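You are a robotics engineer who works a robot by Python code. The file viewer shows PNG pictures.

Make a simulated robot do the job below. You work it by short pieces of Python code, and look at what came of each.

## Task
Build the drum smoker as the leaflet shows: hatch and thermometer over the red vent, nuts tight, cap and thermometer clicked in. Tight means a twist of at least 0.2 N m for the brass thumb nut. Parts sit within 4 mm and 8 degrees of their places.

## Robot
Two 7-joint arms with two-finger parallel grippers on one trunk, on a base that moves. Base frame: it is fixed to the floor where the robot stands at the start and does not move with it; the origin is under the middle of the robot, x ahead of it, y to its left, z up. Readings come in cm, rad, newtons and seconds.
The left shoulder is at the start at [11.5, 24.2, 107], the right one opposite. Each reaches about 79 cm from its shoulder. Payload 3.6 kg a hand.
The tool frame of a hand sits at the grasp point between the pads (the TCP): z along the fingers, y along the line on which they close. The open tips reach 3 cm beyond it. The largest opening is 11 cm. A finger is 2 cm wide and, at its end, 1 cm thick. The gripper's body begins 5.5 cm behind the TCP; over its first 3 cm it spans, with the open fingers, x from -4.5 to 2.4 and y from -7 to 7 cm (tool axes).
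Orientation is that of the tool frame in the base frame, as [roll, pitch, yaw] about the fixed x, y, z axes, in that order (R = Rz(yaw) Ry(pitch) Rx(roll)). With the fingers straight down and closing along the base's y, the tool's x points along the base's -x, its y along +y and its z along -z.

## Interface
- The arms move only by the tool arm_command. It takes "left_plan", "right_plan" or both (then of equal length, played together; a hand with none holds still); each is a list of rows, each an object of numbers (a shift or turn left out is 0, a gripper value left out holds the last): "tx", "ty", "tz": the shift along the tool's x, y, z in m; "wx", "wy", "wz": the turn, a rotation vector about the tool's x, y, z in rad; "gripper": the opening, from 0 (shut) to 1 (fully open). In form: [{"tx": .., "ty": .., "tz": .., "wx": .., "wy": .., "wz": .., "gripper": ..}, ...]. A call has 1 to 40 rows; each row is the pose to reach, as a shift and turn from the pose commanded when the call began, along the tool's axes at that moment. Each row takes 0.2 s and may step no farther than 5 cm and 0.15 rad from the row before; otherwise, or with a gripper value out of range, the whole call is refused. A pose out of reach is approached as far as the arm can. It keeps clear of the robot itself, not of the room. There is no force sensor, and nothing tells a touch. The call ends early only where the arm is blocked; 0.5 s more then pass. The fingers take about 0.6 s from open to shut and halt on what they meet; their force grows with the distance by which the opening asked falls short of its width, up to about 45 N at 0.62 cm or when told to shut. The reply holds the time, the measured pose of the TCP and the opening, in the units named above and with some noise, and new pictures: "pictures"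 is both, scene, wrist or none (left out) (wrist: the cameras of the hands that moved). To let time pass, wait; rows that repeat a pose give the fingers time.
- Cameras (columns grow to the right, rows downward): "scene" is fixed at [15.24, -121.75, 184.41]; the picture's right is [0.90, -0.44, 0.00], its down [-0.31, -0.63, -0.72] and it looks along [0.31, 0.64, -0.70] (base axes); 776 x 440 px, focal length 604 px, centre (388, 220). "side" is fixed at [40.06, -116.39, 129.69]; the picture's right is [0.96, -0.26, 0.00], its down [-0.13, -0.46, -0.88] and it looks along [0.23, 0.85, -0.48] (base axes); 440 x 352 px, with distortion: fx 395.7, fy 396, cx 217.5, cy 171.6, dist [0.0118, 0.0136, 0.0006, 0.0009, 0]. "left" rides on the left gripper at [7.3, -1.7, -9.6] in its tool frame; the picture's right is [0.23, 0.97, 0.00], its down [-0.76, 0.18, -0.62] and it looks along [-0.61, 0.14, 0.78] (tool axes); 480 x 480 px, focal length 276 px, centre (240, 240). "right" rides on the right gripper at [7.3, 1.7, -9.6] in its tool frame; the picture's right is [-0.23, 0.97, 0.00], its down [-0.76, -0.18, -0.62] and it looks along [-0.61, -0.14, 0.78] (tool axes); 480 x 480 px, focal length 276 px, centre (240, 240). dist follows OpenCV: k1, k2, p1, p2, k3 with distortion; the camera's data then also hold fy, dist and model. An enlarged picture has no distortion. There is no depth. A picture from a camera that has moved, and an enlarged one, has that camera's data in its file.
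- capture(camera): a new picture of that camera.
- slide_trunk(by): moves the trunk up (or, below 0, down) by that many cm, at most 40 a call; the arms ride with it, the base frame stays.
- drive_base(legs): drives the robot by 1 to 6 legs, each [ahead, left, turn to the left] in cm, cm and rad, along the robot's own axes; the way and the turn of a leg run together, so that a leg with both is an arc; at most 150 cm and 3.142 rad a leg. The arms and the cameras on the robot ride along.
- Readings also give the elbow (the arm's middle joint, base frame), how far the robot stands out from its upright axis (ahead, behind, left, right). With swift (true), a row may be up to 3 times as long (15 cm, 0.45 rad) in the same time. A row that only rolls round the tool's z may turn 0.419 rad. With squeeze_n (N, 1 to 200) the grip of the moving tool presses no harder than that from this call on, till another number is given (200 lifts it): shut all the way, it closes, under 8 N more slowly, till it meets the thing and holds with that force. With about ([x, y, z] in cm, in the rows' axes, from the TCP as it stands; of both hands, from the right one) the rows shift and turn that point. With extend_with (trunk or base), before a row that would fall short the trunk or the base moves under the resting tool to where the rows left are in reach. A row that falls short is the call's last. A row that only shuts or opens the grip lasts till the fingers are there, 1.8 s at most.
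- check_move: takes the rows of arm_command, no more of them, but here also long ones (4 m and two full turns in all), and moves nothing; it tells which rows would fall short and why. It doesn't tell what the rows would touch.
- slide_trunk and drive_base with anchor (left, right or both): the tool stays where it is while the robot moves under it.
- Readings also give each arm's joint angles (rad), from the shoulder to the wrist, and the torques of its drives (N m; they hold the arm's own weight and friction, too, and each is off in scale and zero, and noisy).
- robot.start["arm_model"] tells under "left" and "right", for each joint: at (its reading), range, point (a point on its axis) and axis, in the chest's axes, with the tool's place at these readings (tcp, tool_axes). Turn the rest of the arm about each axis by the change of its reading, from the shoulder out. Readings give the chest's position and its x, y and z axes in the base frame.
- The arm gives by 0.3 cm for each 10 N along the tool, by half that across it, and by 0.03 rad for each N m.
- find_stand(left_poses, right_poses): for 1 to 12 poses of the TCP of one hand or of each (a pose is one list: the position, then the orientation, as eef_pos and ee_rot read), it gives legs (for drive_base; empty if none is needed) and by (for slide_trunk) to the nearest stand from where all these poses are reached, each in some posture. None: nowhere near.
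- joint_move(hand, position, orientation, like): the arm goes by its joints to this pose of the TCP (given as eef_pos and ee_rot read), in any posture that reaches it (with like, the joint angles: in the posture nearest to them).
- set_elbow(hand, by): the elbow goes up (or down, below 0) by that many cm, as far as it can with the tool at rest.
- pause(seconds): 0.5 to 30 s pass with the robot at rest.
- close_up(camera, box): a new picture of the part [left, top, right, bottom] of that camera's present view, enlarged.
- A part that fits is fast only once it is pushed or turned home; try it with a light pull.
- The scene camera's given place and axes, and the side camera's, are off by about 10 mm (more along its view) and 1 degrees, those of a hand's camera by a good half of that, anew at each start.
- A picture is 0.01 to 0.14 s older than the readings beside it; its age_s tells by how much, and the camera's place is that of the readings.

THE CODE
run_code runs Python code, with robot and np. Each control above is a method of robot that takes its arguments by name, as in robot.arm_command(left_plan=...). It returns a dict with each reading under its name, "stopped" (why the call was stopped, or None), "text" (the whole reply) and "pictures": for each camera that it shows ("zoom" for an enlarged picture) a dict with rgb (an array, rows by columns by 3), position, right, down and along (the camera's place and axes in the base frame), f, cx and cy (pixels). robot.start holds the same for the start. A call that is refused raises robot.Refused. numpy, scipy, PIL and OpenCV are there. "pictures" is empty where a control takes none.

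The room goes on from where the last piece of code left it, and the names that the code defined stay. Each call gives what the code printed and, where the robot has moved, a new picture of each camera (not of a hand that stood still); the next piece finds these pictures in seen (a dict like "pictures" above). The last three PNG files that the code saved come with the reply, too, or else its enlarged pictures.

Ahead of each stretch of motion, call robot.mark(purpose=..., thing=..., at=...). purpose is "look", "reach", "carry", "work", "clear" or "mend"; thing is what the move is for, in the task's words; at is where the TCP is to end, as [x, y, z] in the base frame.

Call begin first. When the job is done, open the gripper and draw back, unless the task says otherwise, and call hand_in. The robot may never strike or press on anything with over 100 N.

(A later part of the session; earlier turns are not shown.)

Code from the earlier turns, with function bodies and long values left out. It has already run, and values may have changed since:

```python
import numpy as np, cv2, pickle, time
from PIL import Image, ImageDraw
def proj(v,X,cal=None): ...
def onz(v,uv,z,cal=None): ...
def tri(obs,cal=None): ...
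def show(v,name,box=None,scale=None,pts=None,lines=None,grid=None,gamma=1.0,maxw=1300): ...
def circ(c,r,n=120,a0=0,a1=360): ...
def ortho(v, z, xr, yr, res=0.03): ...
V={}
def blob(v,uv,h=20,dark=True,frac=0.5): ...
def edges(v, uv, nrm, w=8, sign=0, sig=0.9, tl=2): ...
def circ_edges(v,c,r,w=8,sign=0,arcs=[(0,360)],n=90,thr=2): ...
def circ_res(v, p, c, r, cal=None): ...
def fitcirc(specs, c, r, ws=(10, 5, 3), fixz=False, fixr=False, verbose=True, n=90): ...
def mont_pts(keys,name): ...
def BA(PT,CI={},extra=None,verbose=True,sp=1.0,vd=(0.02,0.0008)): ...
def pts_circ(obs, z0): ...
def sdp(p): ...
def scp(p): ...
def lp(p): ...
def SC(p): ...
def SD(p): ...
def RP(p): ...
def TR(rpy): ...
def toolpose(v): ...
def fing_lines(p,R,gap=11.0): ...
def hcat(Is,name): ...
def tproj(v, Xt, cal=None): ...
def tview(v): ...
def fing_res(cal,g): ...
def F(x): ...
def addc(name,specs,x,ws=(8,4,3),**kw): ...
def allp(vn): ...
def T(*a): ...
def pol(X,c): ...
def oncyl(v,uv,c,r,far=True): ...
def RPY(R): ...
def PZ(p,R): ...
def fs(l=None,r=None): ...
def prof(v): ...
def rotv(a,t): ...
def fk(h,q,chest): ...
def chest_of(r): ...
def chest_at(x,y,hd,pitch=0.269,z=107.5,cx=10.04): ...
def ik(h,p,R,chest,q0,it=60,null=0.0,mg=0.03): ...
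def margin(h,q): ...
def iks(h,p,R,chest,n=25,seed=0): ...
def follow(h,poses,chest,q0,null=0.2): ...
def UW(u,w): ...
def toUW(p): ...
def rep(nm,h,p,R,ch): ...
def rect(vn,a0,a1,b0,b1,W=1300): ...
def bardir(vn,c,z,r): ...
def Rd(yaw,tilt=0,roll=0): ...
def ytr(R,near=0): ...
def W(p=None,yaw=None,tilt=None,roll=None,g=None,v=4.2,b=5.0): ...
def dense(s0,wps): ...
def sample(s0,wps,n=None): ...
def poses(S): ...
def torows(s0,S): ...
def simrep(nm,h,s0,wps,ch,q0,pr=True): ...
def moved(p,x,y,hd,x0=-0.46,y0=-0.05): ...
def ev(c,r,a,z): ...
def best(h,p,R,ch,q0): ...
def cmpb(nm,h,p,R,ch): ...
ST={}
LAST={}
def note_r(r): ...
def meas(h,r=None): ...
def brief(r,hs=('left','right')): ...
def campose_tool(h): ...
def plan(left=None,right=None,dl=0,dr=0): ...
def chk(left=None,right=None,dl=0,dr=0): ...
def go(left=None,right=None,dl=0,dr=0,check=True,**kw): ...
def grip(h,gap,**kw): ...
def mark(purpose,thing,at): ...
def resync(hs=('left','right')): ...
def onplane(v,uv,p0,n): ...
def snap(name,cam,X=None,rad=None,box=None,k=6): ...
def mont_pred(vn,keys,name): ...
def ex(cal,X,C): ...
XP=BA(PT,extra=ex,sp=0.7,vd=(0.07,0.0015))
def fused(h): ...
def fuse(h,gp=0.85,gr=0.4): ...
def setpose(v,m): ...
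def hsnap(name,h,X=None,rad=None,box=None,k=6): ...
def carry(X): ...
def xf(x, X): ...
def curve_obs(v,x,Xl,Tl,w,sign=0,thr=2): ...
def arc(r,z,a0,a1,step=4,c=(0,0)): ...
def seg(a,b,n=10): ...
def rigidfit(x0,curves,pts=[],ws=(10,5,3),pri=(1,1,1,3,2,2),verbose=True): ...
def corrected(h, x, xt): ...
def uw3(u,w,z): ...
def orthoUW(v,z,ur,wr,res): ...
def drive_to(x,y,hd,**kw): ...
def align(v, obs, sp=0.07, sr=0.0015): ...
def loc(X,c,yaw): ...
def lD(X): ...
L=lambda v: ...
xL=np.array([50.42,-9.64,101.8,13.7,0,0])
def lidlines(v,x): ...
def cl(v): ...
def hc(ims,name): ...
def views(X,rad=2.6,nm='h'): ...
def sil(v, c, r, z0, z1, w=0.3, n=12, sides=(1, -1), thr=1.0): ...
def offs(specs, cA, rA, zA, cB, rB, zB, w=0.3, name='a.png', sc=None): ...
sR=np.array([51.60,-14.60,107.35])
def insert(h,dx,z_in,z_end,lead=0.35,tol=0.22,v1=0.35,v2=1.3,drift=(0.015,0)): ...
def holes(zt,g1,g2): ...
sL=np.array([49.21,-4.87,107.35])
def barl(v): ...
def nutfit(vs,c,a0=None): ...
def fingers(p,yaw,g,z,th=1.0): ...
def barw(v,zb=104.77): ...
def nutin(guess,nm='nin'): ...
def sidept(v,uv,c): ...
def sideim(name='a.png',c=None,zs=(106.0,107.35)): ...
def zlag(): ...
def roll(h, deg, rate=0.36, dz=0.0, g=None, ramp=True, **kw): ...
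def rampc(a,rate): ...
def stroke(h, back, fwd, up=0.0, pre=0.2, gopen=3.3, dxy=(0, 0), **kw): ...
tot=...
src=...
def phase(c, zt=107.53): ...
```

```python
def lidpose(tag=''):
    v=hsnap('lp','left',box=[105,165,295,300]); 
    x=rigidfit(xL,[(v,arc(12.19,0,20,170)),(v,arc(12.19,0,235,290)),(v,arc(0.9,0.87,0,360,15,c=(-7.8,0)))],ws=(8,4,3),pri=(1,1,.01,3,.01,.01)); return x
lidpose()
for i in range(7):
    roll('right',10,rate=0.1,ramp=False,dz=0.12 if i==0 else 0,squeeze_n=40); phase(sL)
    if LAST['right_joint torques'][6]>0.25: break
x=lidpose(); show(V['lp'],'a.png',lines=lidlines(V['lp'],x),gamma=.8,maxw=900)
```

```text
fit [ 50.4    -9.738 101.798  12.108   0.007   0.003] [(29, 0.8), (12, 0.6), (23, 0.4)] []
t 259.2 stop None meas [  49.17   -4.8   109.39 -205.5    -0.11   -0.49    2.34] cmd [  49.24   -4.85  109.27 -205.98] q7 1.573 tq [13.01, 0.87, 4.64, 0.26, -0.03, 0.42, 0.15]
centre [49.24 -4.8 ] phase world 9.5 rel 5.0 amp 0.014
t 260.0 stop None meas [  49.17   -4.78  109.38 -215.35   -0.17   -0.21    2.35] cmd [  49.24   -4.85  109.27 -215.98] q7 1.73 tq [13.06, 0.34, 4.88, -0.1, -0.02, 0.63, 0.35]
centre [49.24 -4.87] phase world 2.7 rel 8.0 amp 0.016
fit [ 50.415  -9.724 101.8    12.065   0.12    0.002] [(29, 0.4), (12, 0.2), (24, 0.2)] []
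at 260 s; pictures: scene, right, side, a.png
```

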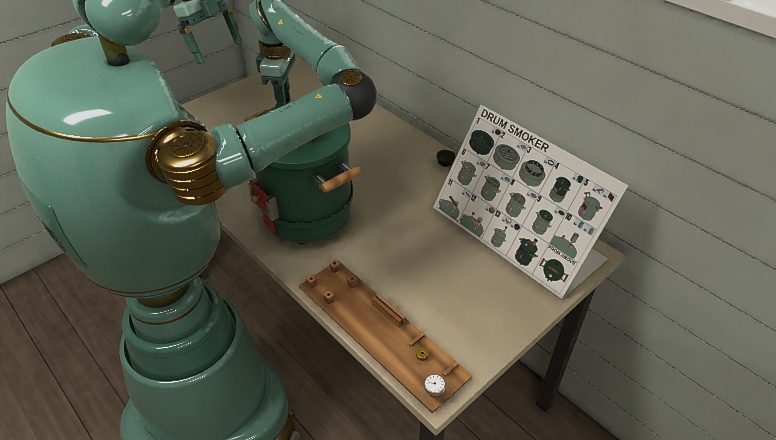

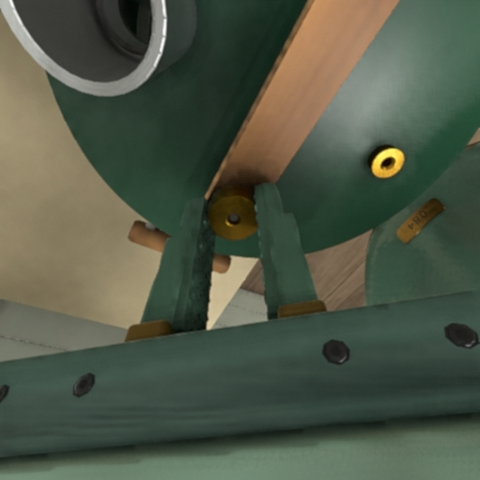

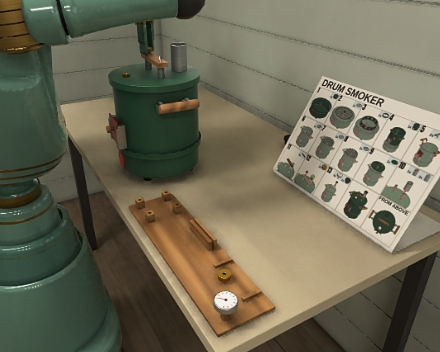

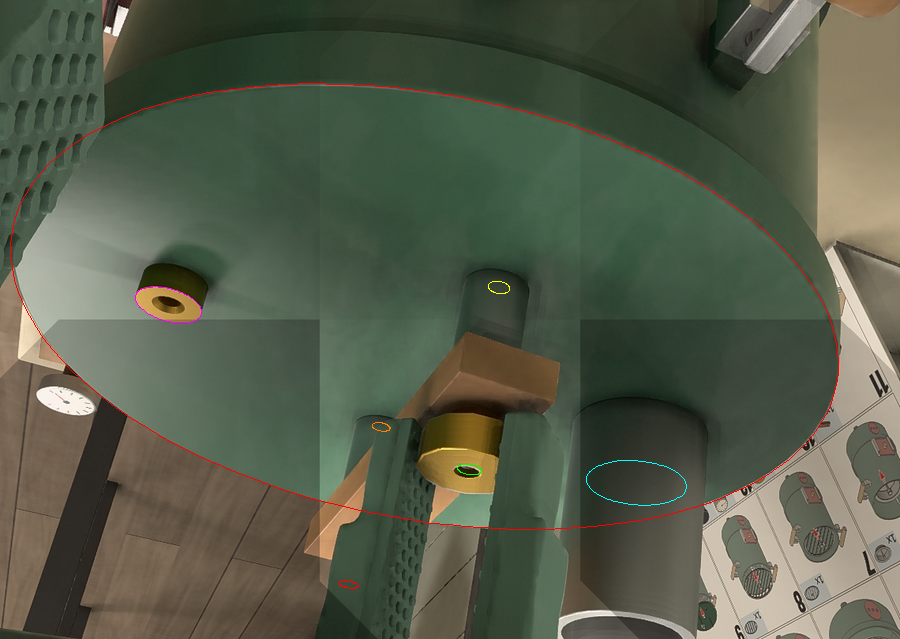

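```python
v=V['l14']; x0_=rigidfit(xL,[(v,arc(12.19,0,20,170)),(v,arc(12.19,0,235,290)),(v,arc(0.9,0.87,0,360,15,c=(-7.8,0)))],ws=(8,4,3),pri=(1,1,.01,3,.01,.01))
s0=ST['right'].copy(); s0[6]=3.7
n2=np.array([55.80,-61.53,76.22]); tg=[n2[0]+0.0,n2[1]+0.06,78.2]
wr=[W([s0[0],s0[1],115.0],v=3,b=2.5),W([54,-38,112],-125,0,0,b=9),W([tg[0],tg[1],87],-69,0,0,b=4),W(tg,v=2.0)]
S=sample(s0,wr); print(np.round(S[:10,[0,1,2,3]],1).tolist())
mark('clear','brass thumb nut',[s0[0],s0[1],115.0])
grip('right',3.7)
mark('reach','brass thumb nut',tg)
go(right=wr); m=fuse('right')
offn=nutin(n2)
x=lidpose(); snap('sd23','side',[sL,sR],4); snap('sc24','scene',[sL-[0,0,2],sR-[0,0,2]],5)
show(V['lp'],'b.png',lines=lidlines(V['lp'],x),gamma=.8,maxw=900)
hc([show(V[k],None,lines=barw(V[k]),gamma=.75,scale=640/V[k]['rgb'].shape[1]) for k in ('sd23','sc24')],'c.png')
```

```text
fit [ 50.358  -9.743 101.795  13.002   0.266  -0.001] [(30, 0.7), (13, 0.1), (24, 0.2)] []
[[49.2, -4.9, 109.9, -216.0], [49.2, -4.9, 111.4, -216.0], [49.3, -5.0, 113.9, -215.5], [49.5, -6.8, 114.8, -210.5], [49.9, -9.2, 114.6, -204.1], [50.3, -11.9, 114.4, -196.6], [50.7, -14.7, 114.1, -189.0], [51.0, -17.4, 113.9, -181.5], [51.4, -20.2, 113.6, -173.9], [51.8, -22.9, 113.4, -166.4]]
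t 260.5 stopped None base [10.58, -14.57, 0.274] chest [15.42, -13.43, 119.77] [0.1328, 0.0369, 0.9904] trunk [-31.1, 45.2]
  right meas [  49.15   -4.81  109.29 -215.92   -0.11   -0.03    3.74] cmd [  49.24   -4.85  109.27 -215.98   -0.04   -0.07    3.7 ] 
     q [1.808, 0.25, -1.395, 1.831, -2.183, 2.164, 1.742] tq [14.38, -0.12, 6.27, 0.03, -0.17, 0.09, -0.06] elb [54.47, -32.86, 123.17]
  !! right joints allow a turn about the tool's z of [1.571, -4.887]
29 rows
t 266.8 stopped None base [10.58, -14.57, 0.274] chest [15.36, -13.51, 119.58] [0.1342, 0.0371, 0.9903] trunk [-31.1, 45.2]
  right meas [ 55.88 -61.35  78.08 -68.67  -0.11  -0.03   3.74] cmd [ 55.8  -61.47  78.2  -69.     0.     0.     3.7 ] 
     q [1.648, 1.525, -2.281, 1.574, -1.82, 0.93, -1.868] tq [6.43, 1.28, 4.64, 0.71, -0.13, 0.1, -0.04] elb [35.35, -65.16, 117.05]
  !! right joints allow a turn about the tool's z of [4.712, -1.047]
right fused [ 55.89 -61.44  78.03 -68.72  -0.04  -0.06] diff [ 0.09  0.03 -0.17  0.28 -0.04 -0.06]
circle [ 55.786 -61.538  76.22    1.265] [(66, 2.65)]
circle [ 55.777 -61.474  76.22    0.366] [(78, 0.63)]
tool [-0.059 -0.132  1.813] [ 0.003 -0.117  1.813]
fit [ 50.419  -9.823 101.801  12.09    0.005   0.003] [(31, 0.8), (11, 0.5), (24, 0.6)] []
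at 267 s; pictures: scene, right, side, a.png, b.png, c.png
```

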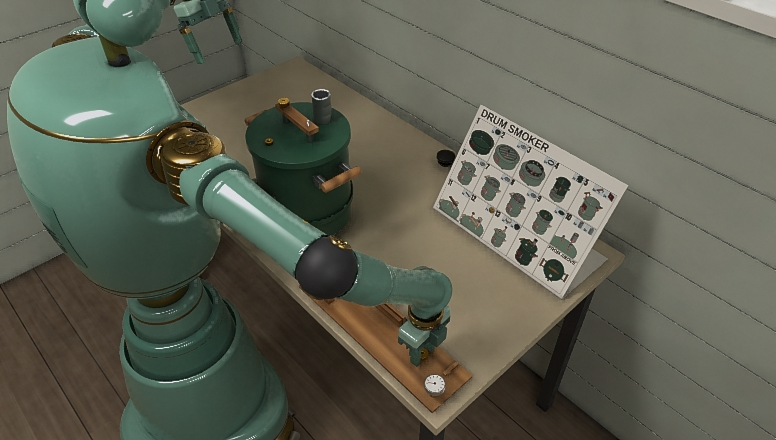

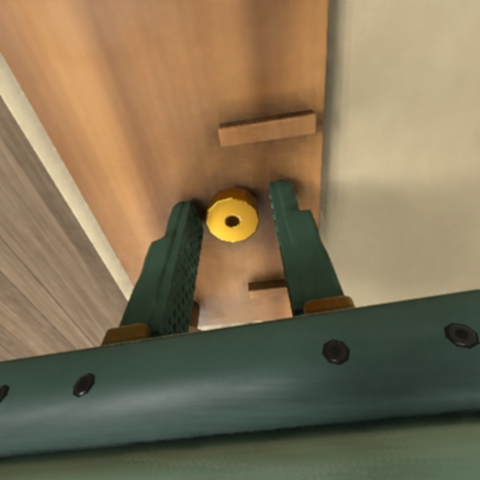

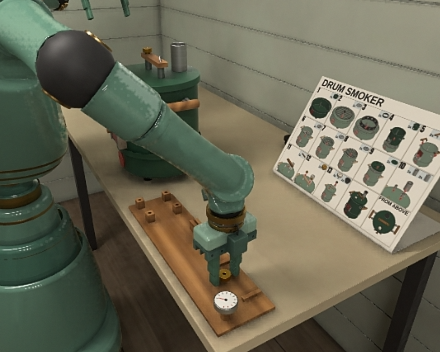

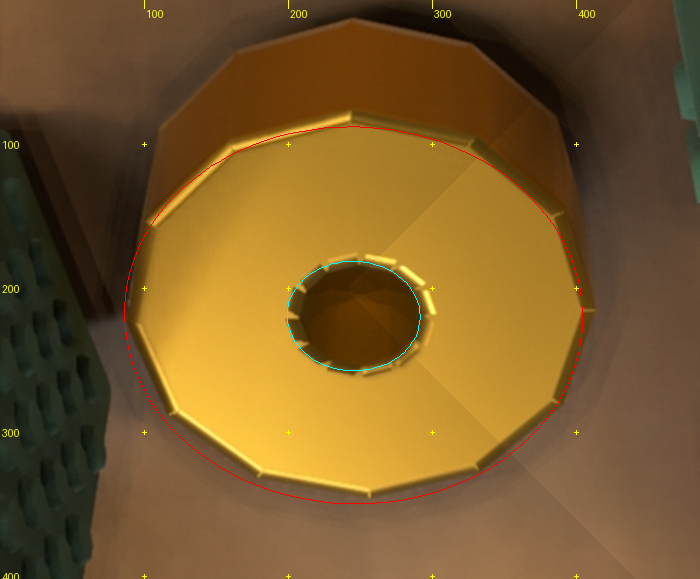

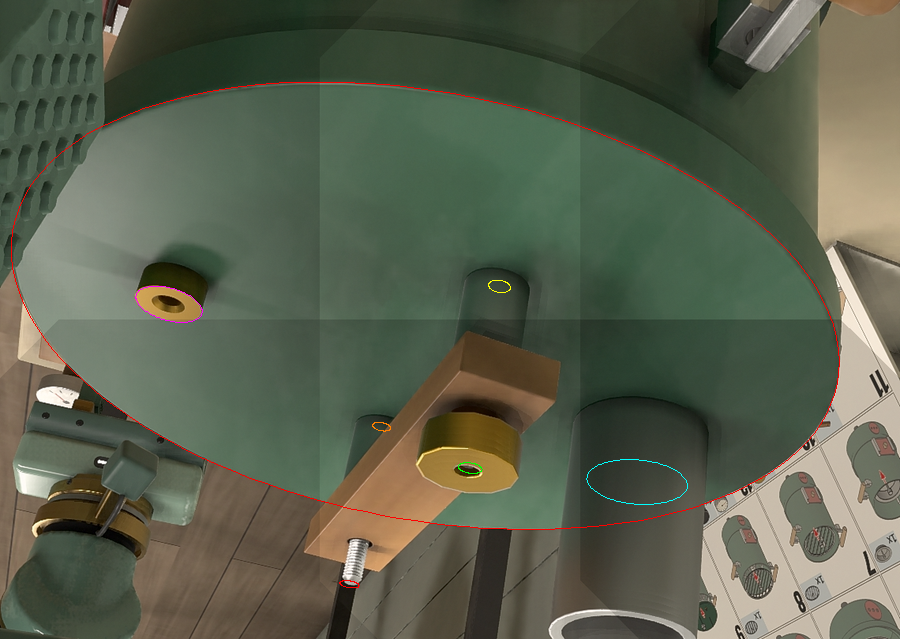

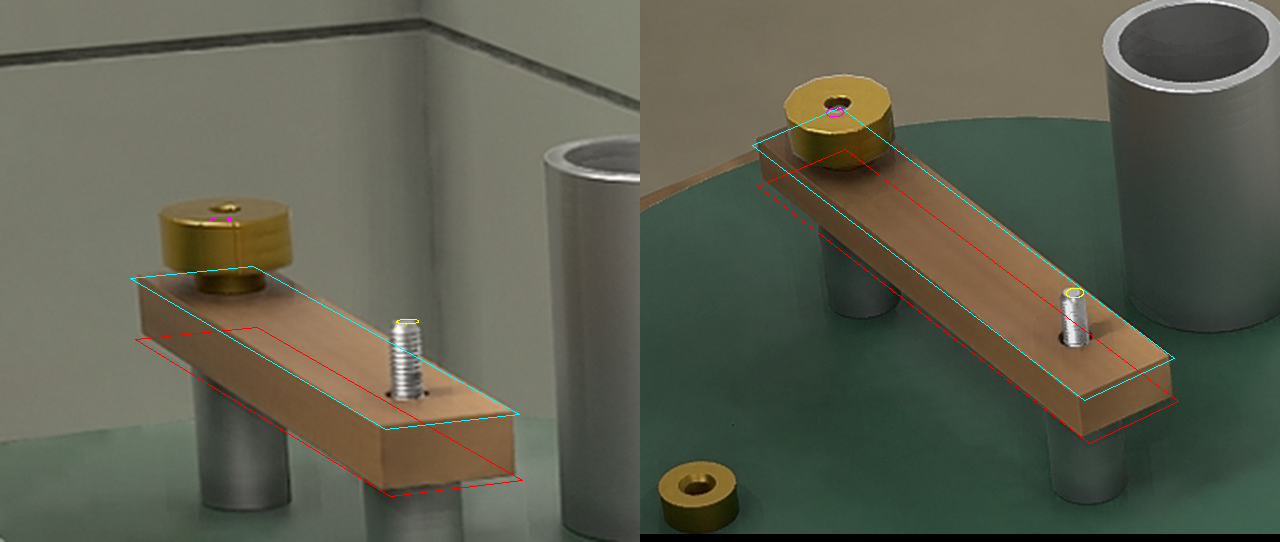

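```python
grip('right',0,squeeze_n=40); mg_=fused('right')
offn=nutin(np.array([*mg_[:2],76.2])); print(offn)
sR2=np.array([51.52,-14.58,107.35]); y0=30
tg=sR2+[0,-0.06,0.55+1.5+offn[2]]; print(tg)
s0=ST['right']
wr=[W([s0[0],s0[1],86],v=3,b=4),W([54,-40,113.0],-15,b=9),W([tg[0]+.3,tg[1]-3,113.8],y0,0,0,b=2.5),W(tg,v=1.8)]
mark('carry','brass thumb nut',[tg[0],tg[1],109.7])
go(right=wr); m=fuse('right')
views(sR2+[0,0,.7],2.6)
hc([show(V[k],None,gamma=.75,grid=50,scale=640/V[k]['rgb'].shape[1]) for k in ('hl','hs')],'b.png')
m=(m+fused('right')+fused('right'))/3; v=V['hr']; setpose(v,m)
c2,O=fitcirc([(v,None,0)],m[:3]+Rd(*m[3:6])@offn,0.335,ws=(12,6,3),fixz=True); print(Rd(*m[3:6]).T@(c2[:3]-m[:3]))
c3,O=fitcirc([(v,[(y0+100,y0+260)],0)],[*sR2[:2],106.03],0.3,ws=(8,5,3),fixz=True,fixr=True); print('offset',c2[:2]-c3[:2])
show(v,'c.png',lines=[proj(v,circ(c3[:3],.3)),proj(v,circ(c2[:3],c2[3]))],pts=O[0][1],maxw=700)
```

```text
t 267.5 stopped None base [10.58, -14.57, 0.274] chest [15.36, -13.51, 119.58] [0.1341, 0.0371, 0.9903] trunk [-31.0, 45.3]
  right meas [ 55.86 -61.3   78.1  -68.67  -0.11  -0.03   2.33] cmd [ 55.88 -61.44  78.06 -68.89  -0.02  -0.02   0.  ] 
     q [1.648, 1.527, -2.281, 1.576, -1.824, 0.932, -1.866] tq [5.55, 1.18, 4.0, 0.79, -0.05, 0.01, -0.07] elb [35.35, -65.16, 117.05]
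  !! right joints allow a turn about the tool's z of [4.712, -1.047]
circle [ 55.794 -61.449  76.2     1.265] [(76, 3.01)]
circle [ 55.845 -61.434  76.2     0.368] [(77, 0.6)]
tool [-0.031 -0.093  1.854] [-0.035 -0.041  1.854]
[-0.033 -0.067  1.854]
[ 51.52  -14.64  111.254]
22 rows
t 272.2 stopped None base [10.58, -14.57, 0.274] chest [15.36, -13.47, 119.6] [0.1341, 0.0374, 0.9903] trunk [-31.0, 45.3]
  right meas [ 51.59 -14.59 111.35  30.06   0.17  -0.09   2.3 ] cmd [ 51.52 -14.64 111.25  30.     0.     0.     0.  ] 
     q [1.92, 0.579, -1.436, 2.026, -2.033, 2.122, -2.646] tq [13.0, 0.57, 6.01, -0.32, -0.05, -0.06, -0.05] elb [53.57, -43.04, 125.34]
  !! right joints allow a turn about the tool's z of [6.109, -0.349]
right fused [ 51.57 -14.64 111.31  30.02   0.17  -0.07] diff [ 0.05  0.    0.06  0.02  0.17 -0.07]
circle [ 51.619 -14.62  109.457   0.325] [(90, 0.33)]
[-0.043 -0.006  1.854]
circle [ 51.462 -14.594 106.03    0.3  ] [(40, 0.21)]
offset [ 0.156 -0.025]
at 272 s; pictures: scene, right, side, a.png, b.png, c.png
```

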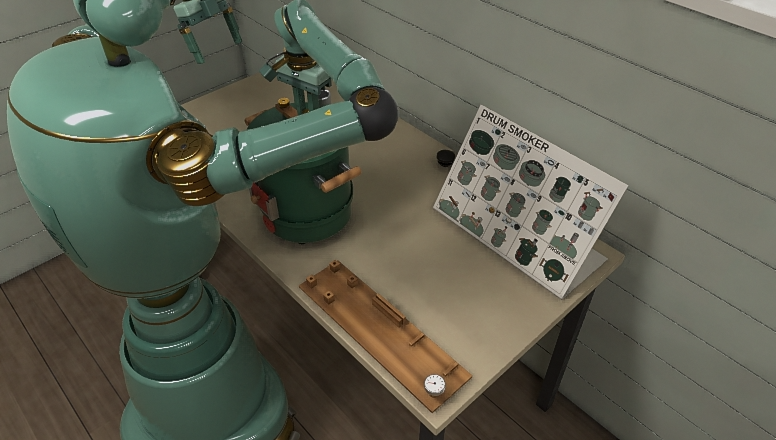

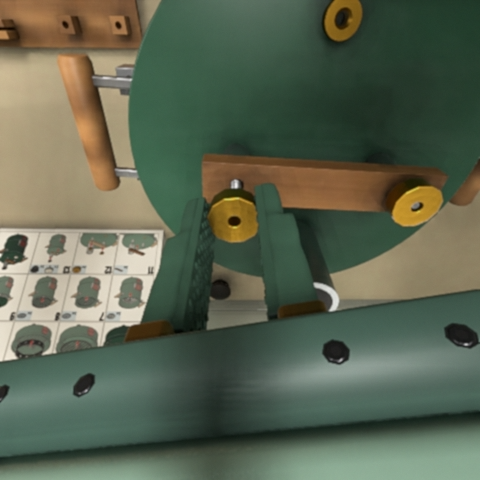

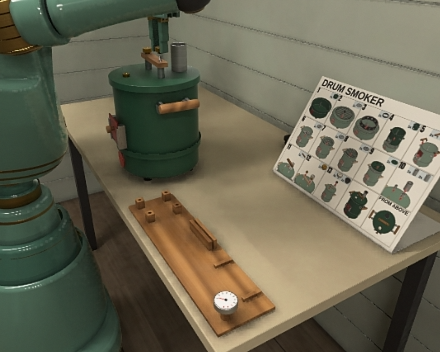

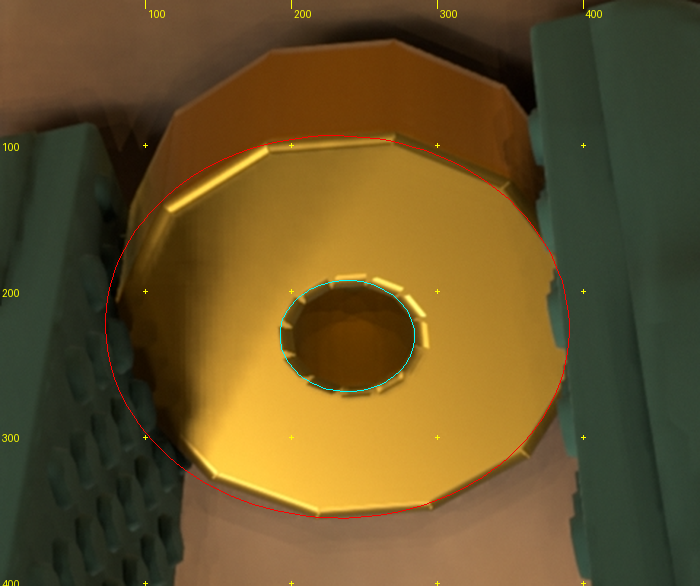

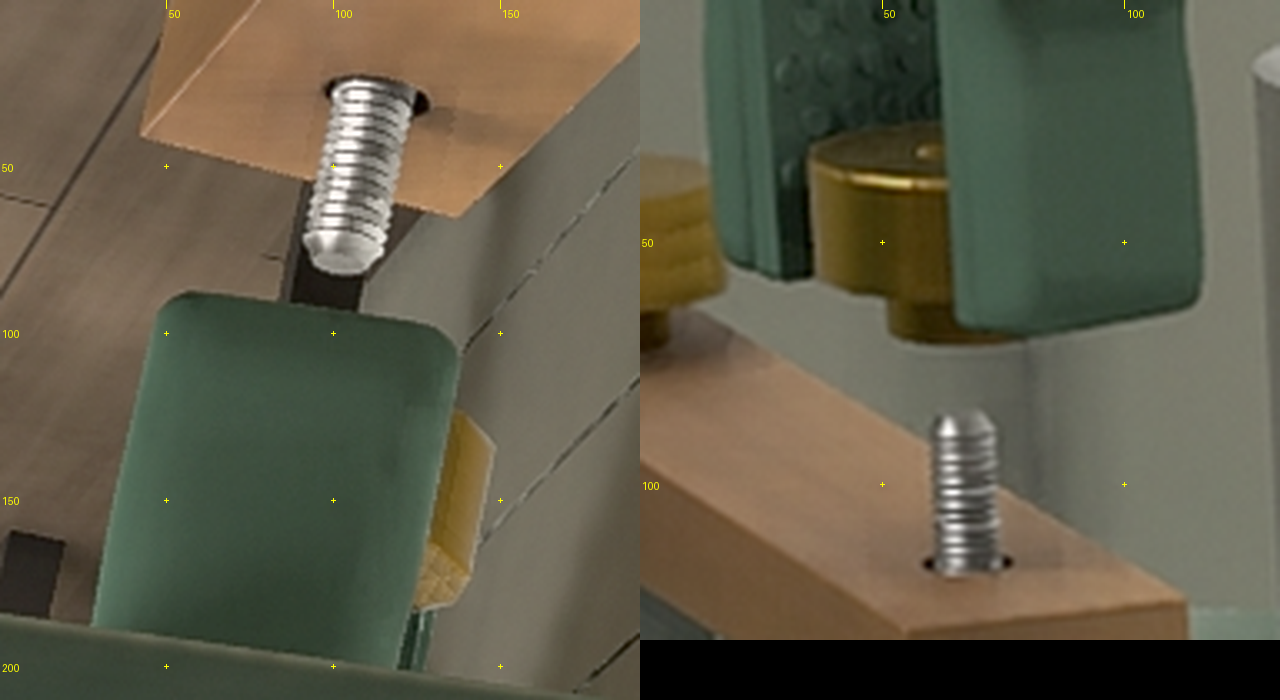

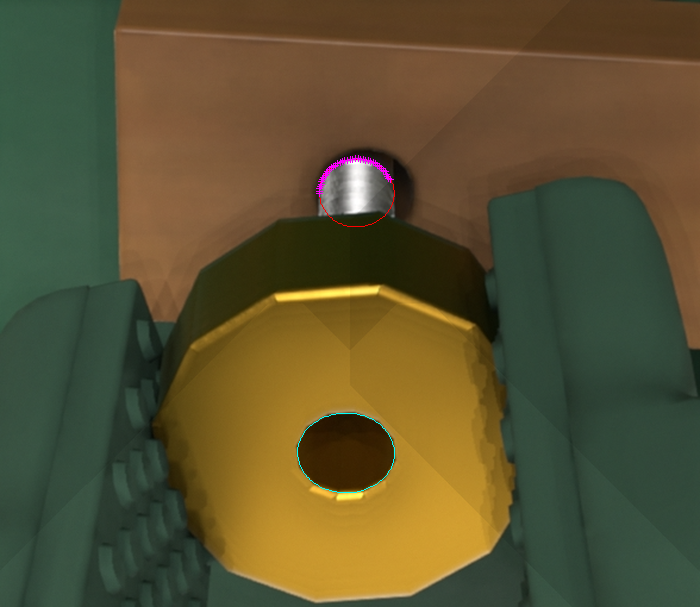

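```python
ok=insert('right',(-0.11,0.03),107.35+3.354-0.45,None,lead=0.4)
if ok:
    s=ST['right'][:3]; go(right=[W([s[0],s[1],109.55],v=0.3)]); m,lg=zlag(); print(np.round(m,2),'lag',round(lg,2))
    snap('hs','side',sR2+[0,0,.5],2.4); H0=V['hs']
    if 0.1<lg<0.4:
        mark('work','brass thumb nut',[s[0],s[1],109.4])
        roll('right',330,rate=0.38)
snap('hs','side',sR2+[0,0,.5],2.4); hsnap('hr','right',sR2+[0,0,.4],2.2); sideim(c=sR2)
show(H0,'b.png',gamma=.75,grid=20,scale=640/H0['rgb'].shape[1],lines=[proj(H0,circ([*sR2[:2],z],.7)) for z in (106,107.35)])
```

```text
4 rows
t 273.4 stopped None base [10.58, -14.57, 0.274] chest [15.37, -13.49, 119.6] [0.1341, 0.0372, 0.9903] trunk [-31.0, 45.3]
  right meas [ 51.29 -14.65 110.42  30.06   0.17  -0.03   2.3 ] cmd [ 51.45 -14.61 110.25  30.01   0.07  -0.03   0.  ] 
     q [1.897, 0.579, -1.443, 2.044, -2.047, 2.103, -2.623] tq [13.48, 0.44, 6.07, -0.44, -0.15, -0.05, -0.05] elb [53.85, -43.15, 124.91]
  !! right joints allow a turn about the tool's z of [6.109, -0.349]
entered [ 51.35 -14.69 110.35  30.01   0.23  -0.05] lag 0.1
3 rows
t 274.1 stopped None base [10.58, -14.57, 0.274] chest [15.39, -13.5, 119.6] [0.1342, 0.0371, 0.9903] trunk [-31.0, 45.3]
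  right meas [ 51.4  -14.59 110.    29.89   0.11   0.03   2.3 ] cmd [ 51.45 -14.61 109.55  30.01   0.07  -0.03   0.  ] 
     q [1.887, 0.583, -1.449, 2.049, -2.054, 2.093, -2.616] tq [11.87, -0.47, 4.59, 0.33, 0.05, -0.06, -0.07] elb [53.66, -43.26, 124.3]
  !! right joints allow a turn about the tool's z of [6.109, -0.349]
[ 51.35 -14.6  109.87  29.89   0.17   0.  ] lag 0.32
t 277.9 stop None meas [  51.26  -14.58  109.78 -299.98   -0.06   -0.15    2.29] cmd [  51.45  -14.61  109.55 -299.99] q7 2.889 tq [13.05, 0.32, 5.25, 0.59, -0.36, -0.33, -0.08]
at 278 s; pictures: scene, right, side, a.png, b.png
```

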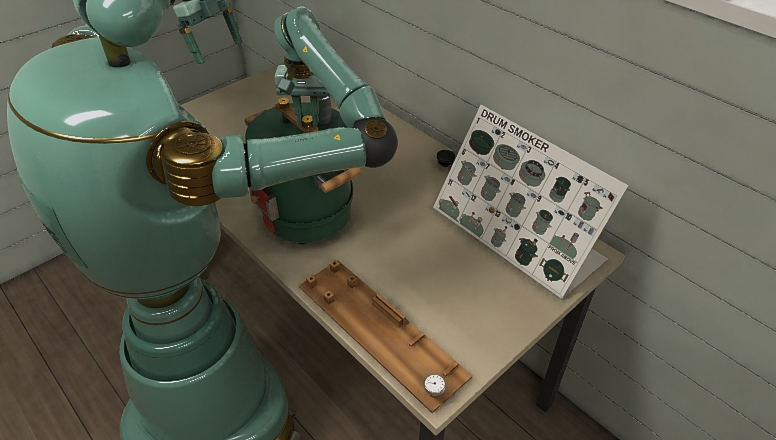

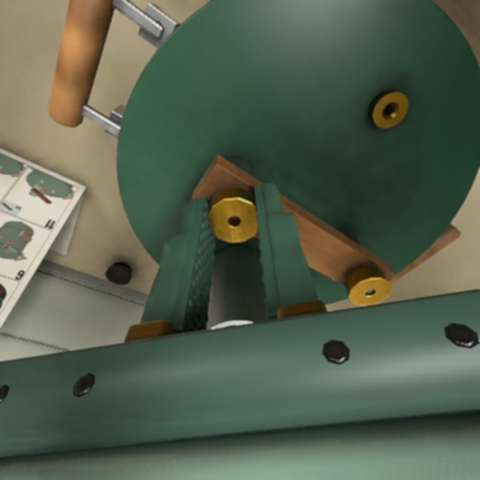

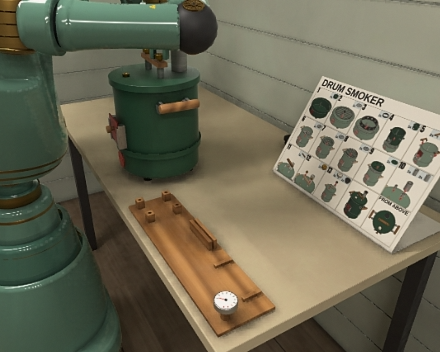

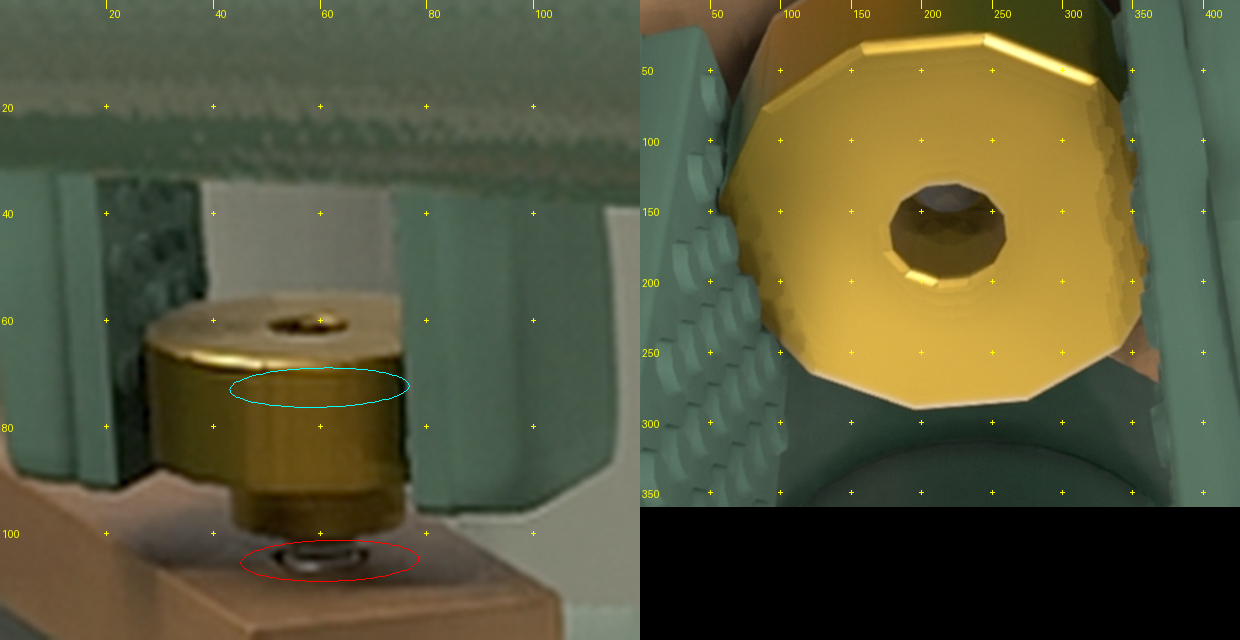

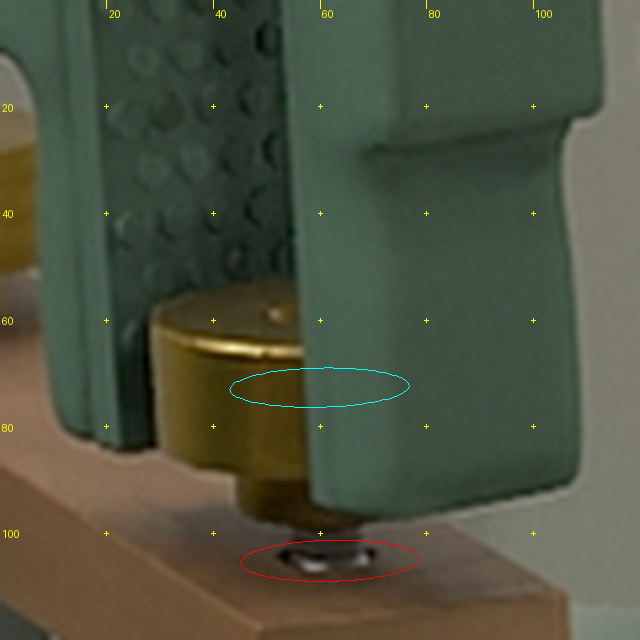

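```python
for i,(up,dxy) in enumerate([(0.17,(0.08,0.0)),(0.22,(0,0)),(0.22,(0,0))]):
    stroke('right',315,315,up=up,pre=0.25,dxy=dxy,squeeze_n=30)
    if LAST['right_joint torques'][6]>0.05: break
snap('hs','side',sR2+[0,0,.5],2.4); hsnap('hr','right',sR2+[0,0,.2],2.2); sideim(c=sR2); x=lidpose()
```

```text
36 rows t 286.3 stop None meas [  51.54  -14.53  109.84 -299.98    0.11   -0.38    2.3 ] cmd [  51.53  -14.61  109.47 -299.99] q7 2.892 tq [10.94, -1.09, 3.95, 0.58, 0.15, 0.17, -0.05]
36 rows t 295.1 stop None meas [  51.46  -14.7   109.65 -299.98   -0.11   -0.21    2.3 ] cmd [  51.54  -14.61  109.44 -299.99] q7 2.897 tq [12.5, -0.89, 4.59, 1.07, 0.0, -0.04, -0.03]
36 rows t 303.6 stop None meas [  51.45  -14.81  109.68 -299.81    0.06   -0.15    2.3 ] cmd [  51.54  -14.61  109.41 -299.99] q7 2.915 tq [13.23, -0.02, 4.8, 0.44, -0.58, -0.23, -0.03]
fit [ 50.432  -9.828 101.843  12.321  -0.003  -0.   ] [(20, 0.6), (10, 0.2), (24, 0.1)] []
at 304 s; pictures: scene, side, a.png
```

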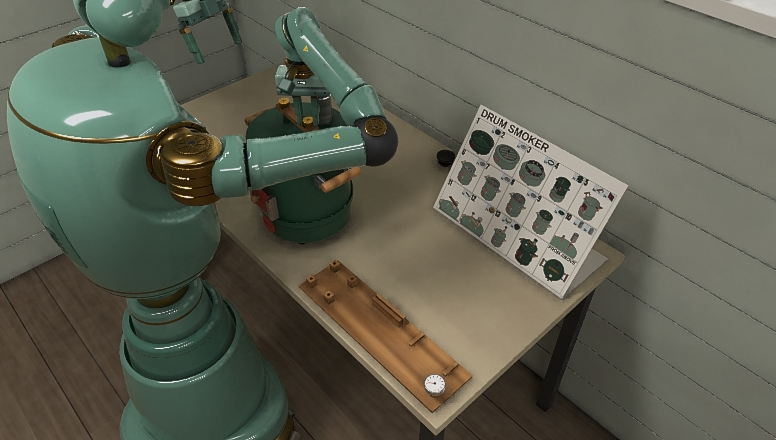

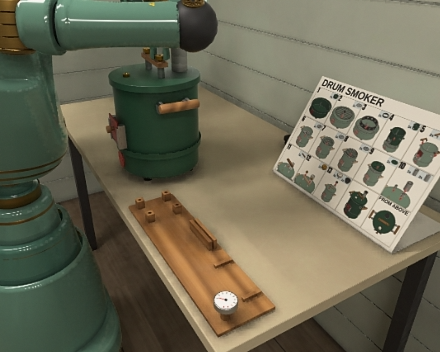

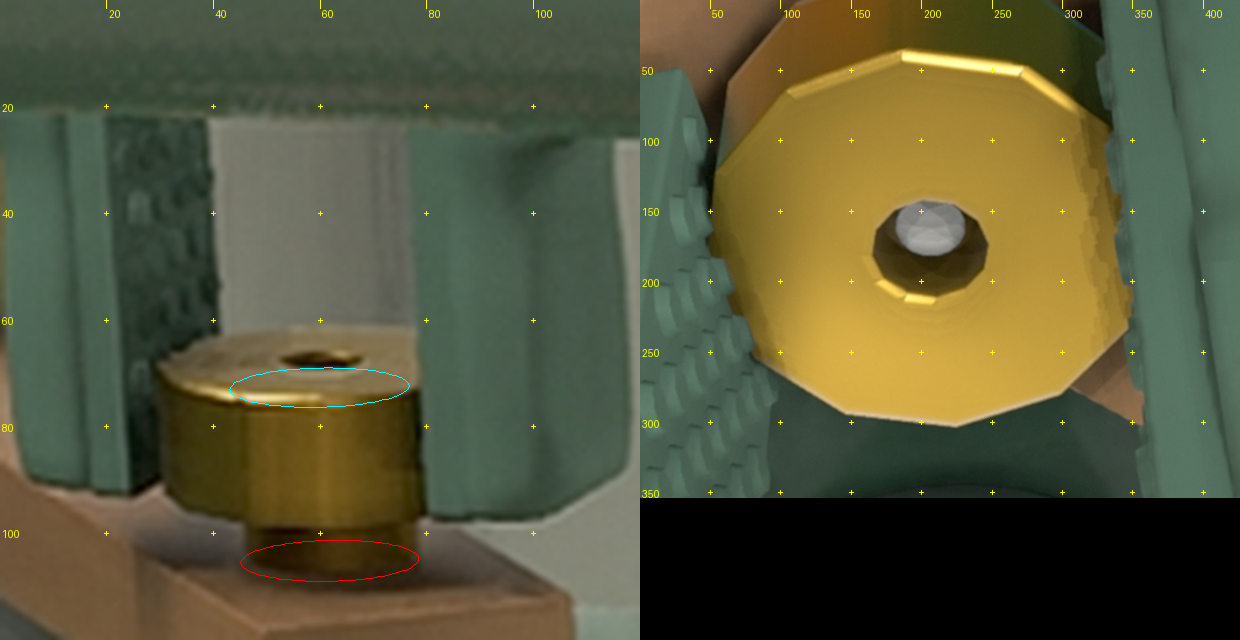

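```python
stroke('right',315,125,up=0.22,pre=0.3,squeeze_n=40); tot=125
while tot<305:
    t7=LAST['right_joint torques'][6]
    if t7>0.26: break
    st=25 if t7<0.03 else (14 if t7<0.14 else 8)
    roll('right',st,rate=0.15,ramp=False); tot+=st
print(tot); phase(sR2)
snap('hs','side',sR2+[0,0,.5],2.4); hsnap('hr','right',sR2+[0,0,.2],2.2); sideim(c=sR2); x=lidpose()
```

```text
27 rows t 310.2 stop None meas [  51.58  -14.43  109.84 -109.7    -0.      0.32    2.29] cmd [  51.54  -14.61  109.33 -109.99] q7 -0.136 tq [9.82, -1.59, 3.65, 0.5, 0.32, 0.24, -0.07]
t 311.1 stop None meas [  51.59  -14.44  109.83 -134.74   -0.11    0.32    2.29] cmd [  51.54  -14.61  109.33 -134.99] q7 0.288 tq [10.09, -0.99, 3.68, 0.89, 0.28, 0.21, -0.06]
t 312.0 stop None meas [  51.59  -14.47  109.82 -159.77   -0.46    0.15    2.29] cmd [  51.54  -14.61  109.33 -159.99] q7 0.7 tq [10.83, -1.37, 3.5, 0.42, 0.49, 0.36, 0.09]
t 312.8 stop None meas [  51.6   -14.48  109.8  -173.47   -0.11   -0.03    2.29] cmd [  51.54  -14.61  109.33 -173.99] q7 0.925 tq [10.39, -0.18, 3.5, 0.07, 0.45, 0.38, 0.27]
189
centre [ 51.57 -14.56] phase world 15.7 rel 9.2 amp 0.017
fit [ 50.442  -9.818 101.836  12.205  -0.002   0.001] [(22, 0.9), (10, 0.2), (22, 0.1)] []
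at 313 s; pictures: scene, right, side, a.png
```

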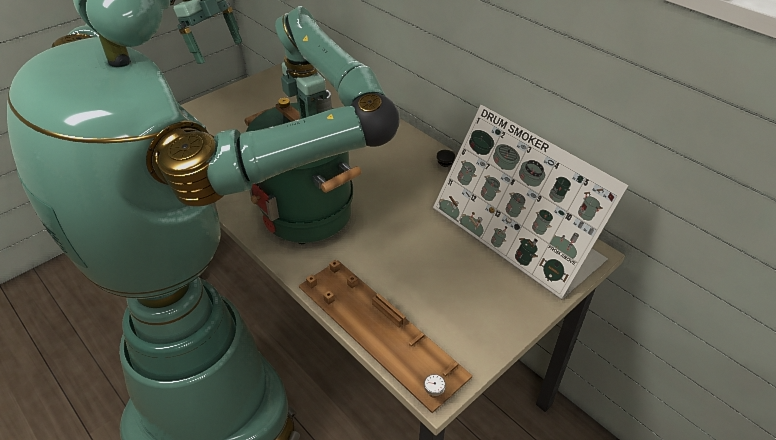

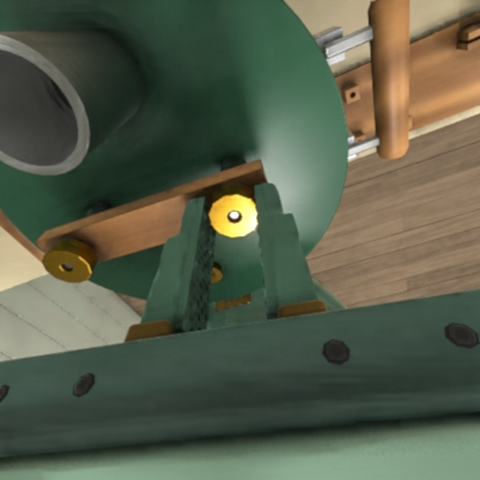

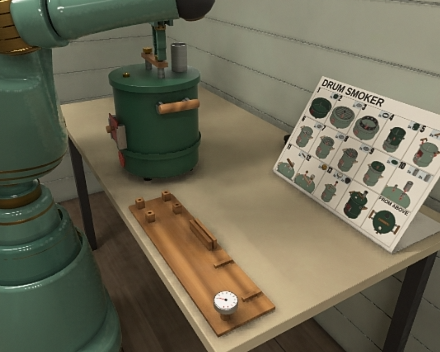

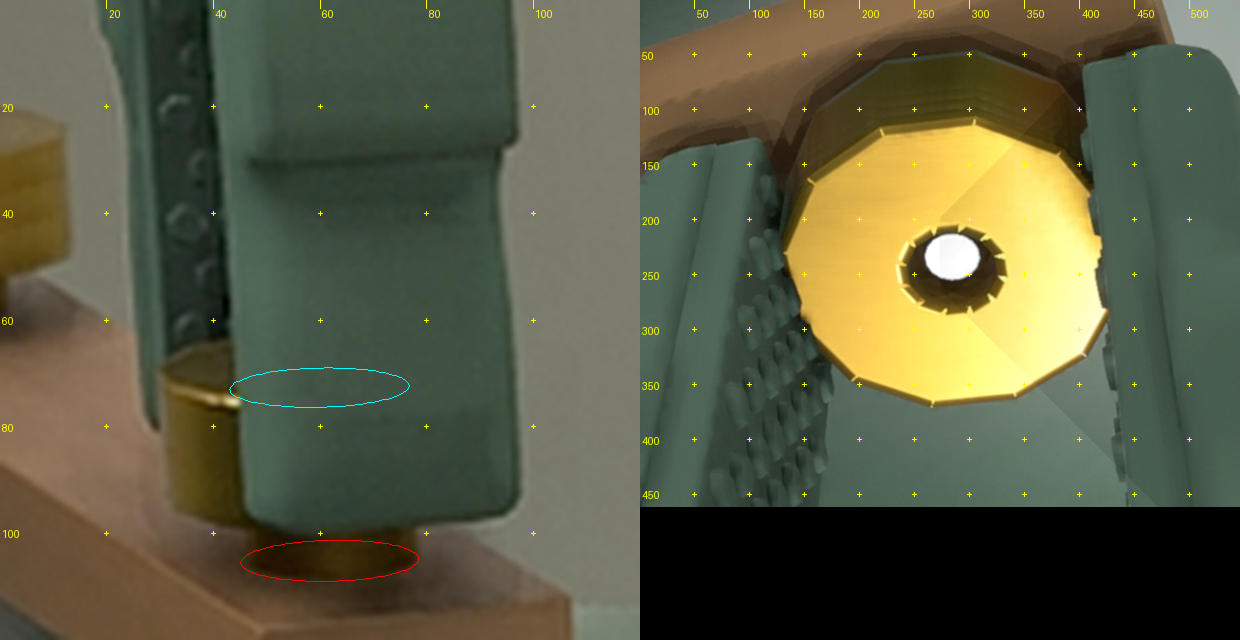

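```python
roll('right',6,rate=0.15,ramp=False)
th=XP['thermo']+[-0.04,0.03,0]
v=V['r28']; c,O=fitcirc([(v,[(-170,-20)],0),(V['sc22'],[(0,180)],0)],th,2.05,ws=(10,5,3),fixz=True)
im=Image.fromarray(ortho(v,78.77,(th[0]-2.6,th[0]+2.6),(th[1]-2.6,th[1]+2.6),0.01))
im2=Image.fromarray(ortho(V['sc22'],78.77,(th[0]-2.6,th[0]+2.6),(th[1]-2.6,th[1]+2.6),0.01)); hc([im,im2],'a.png')
show(V['leaf2'],'b.png',box=[560,455,790,640],maxw=900)
v=snap('sd24','side',[50.4,-9.65,77],14); show(v,'c.png',lines=[proj(v,circ([50.4,-9.65,74],r)) for r in (6,8,10)],gamma=.7,grid=50,maxw=1000)
```

```text
t 313.2 stop None meas [  51.51  -14.61  109.78 -178.91   -0.46   -0.21    2.29] cmd [  51.54  -14.61  109.33 -179.99] q7 1.018 tq [10.48, -0.7, 3.77, 0.44, 0.31, 0.42, 0.34]
circle [ 53.546 -70.259  78.772   1.986] [(38, 0.36), (41, 0.64)]
at 313 s; pictures: scene, right, side, a.png, b.png, c.png
```

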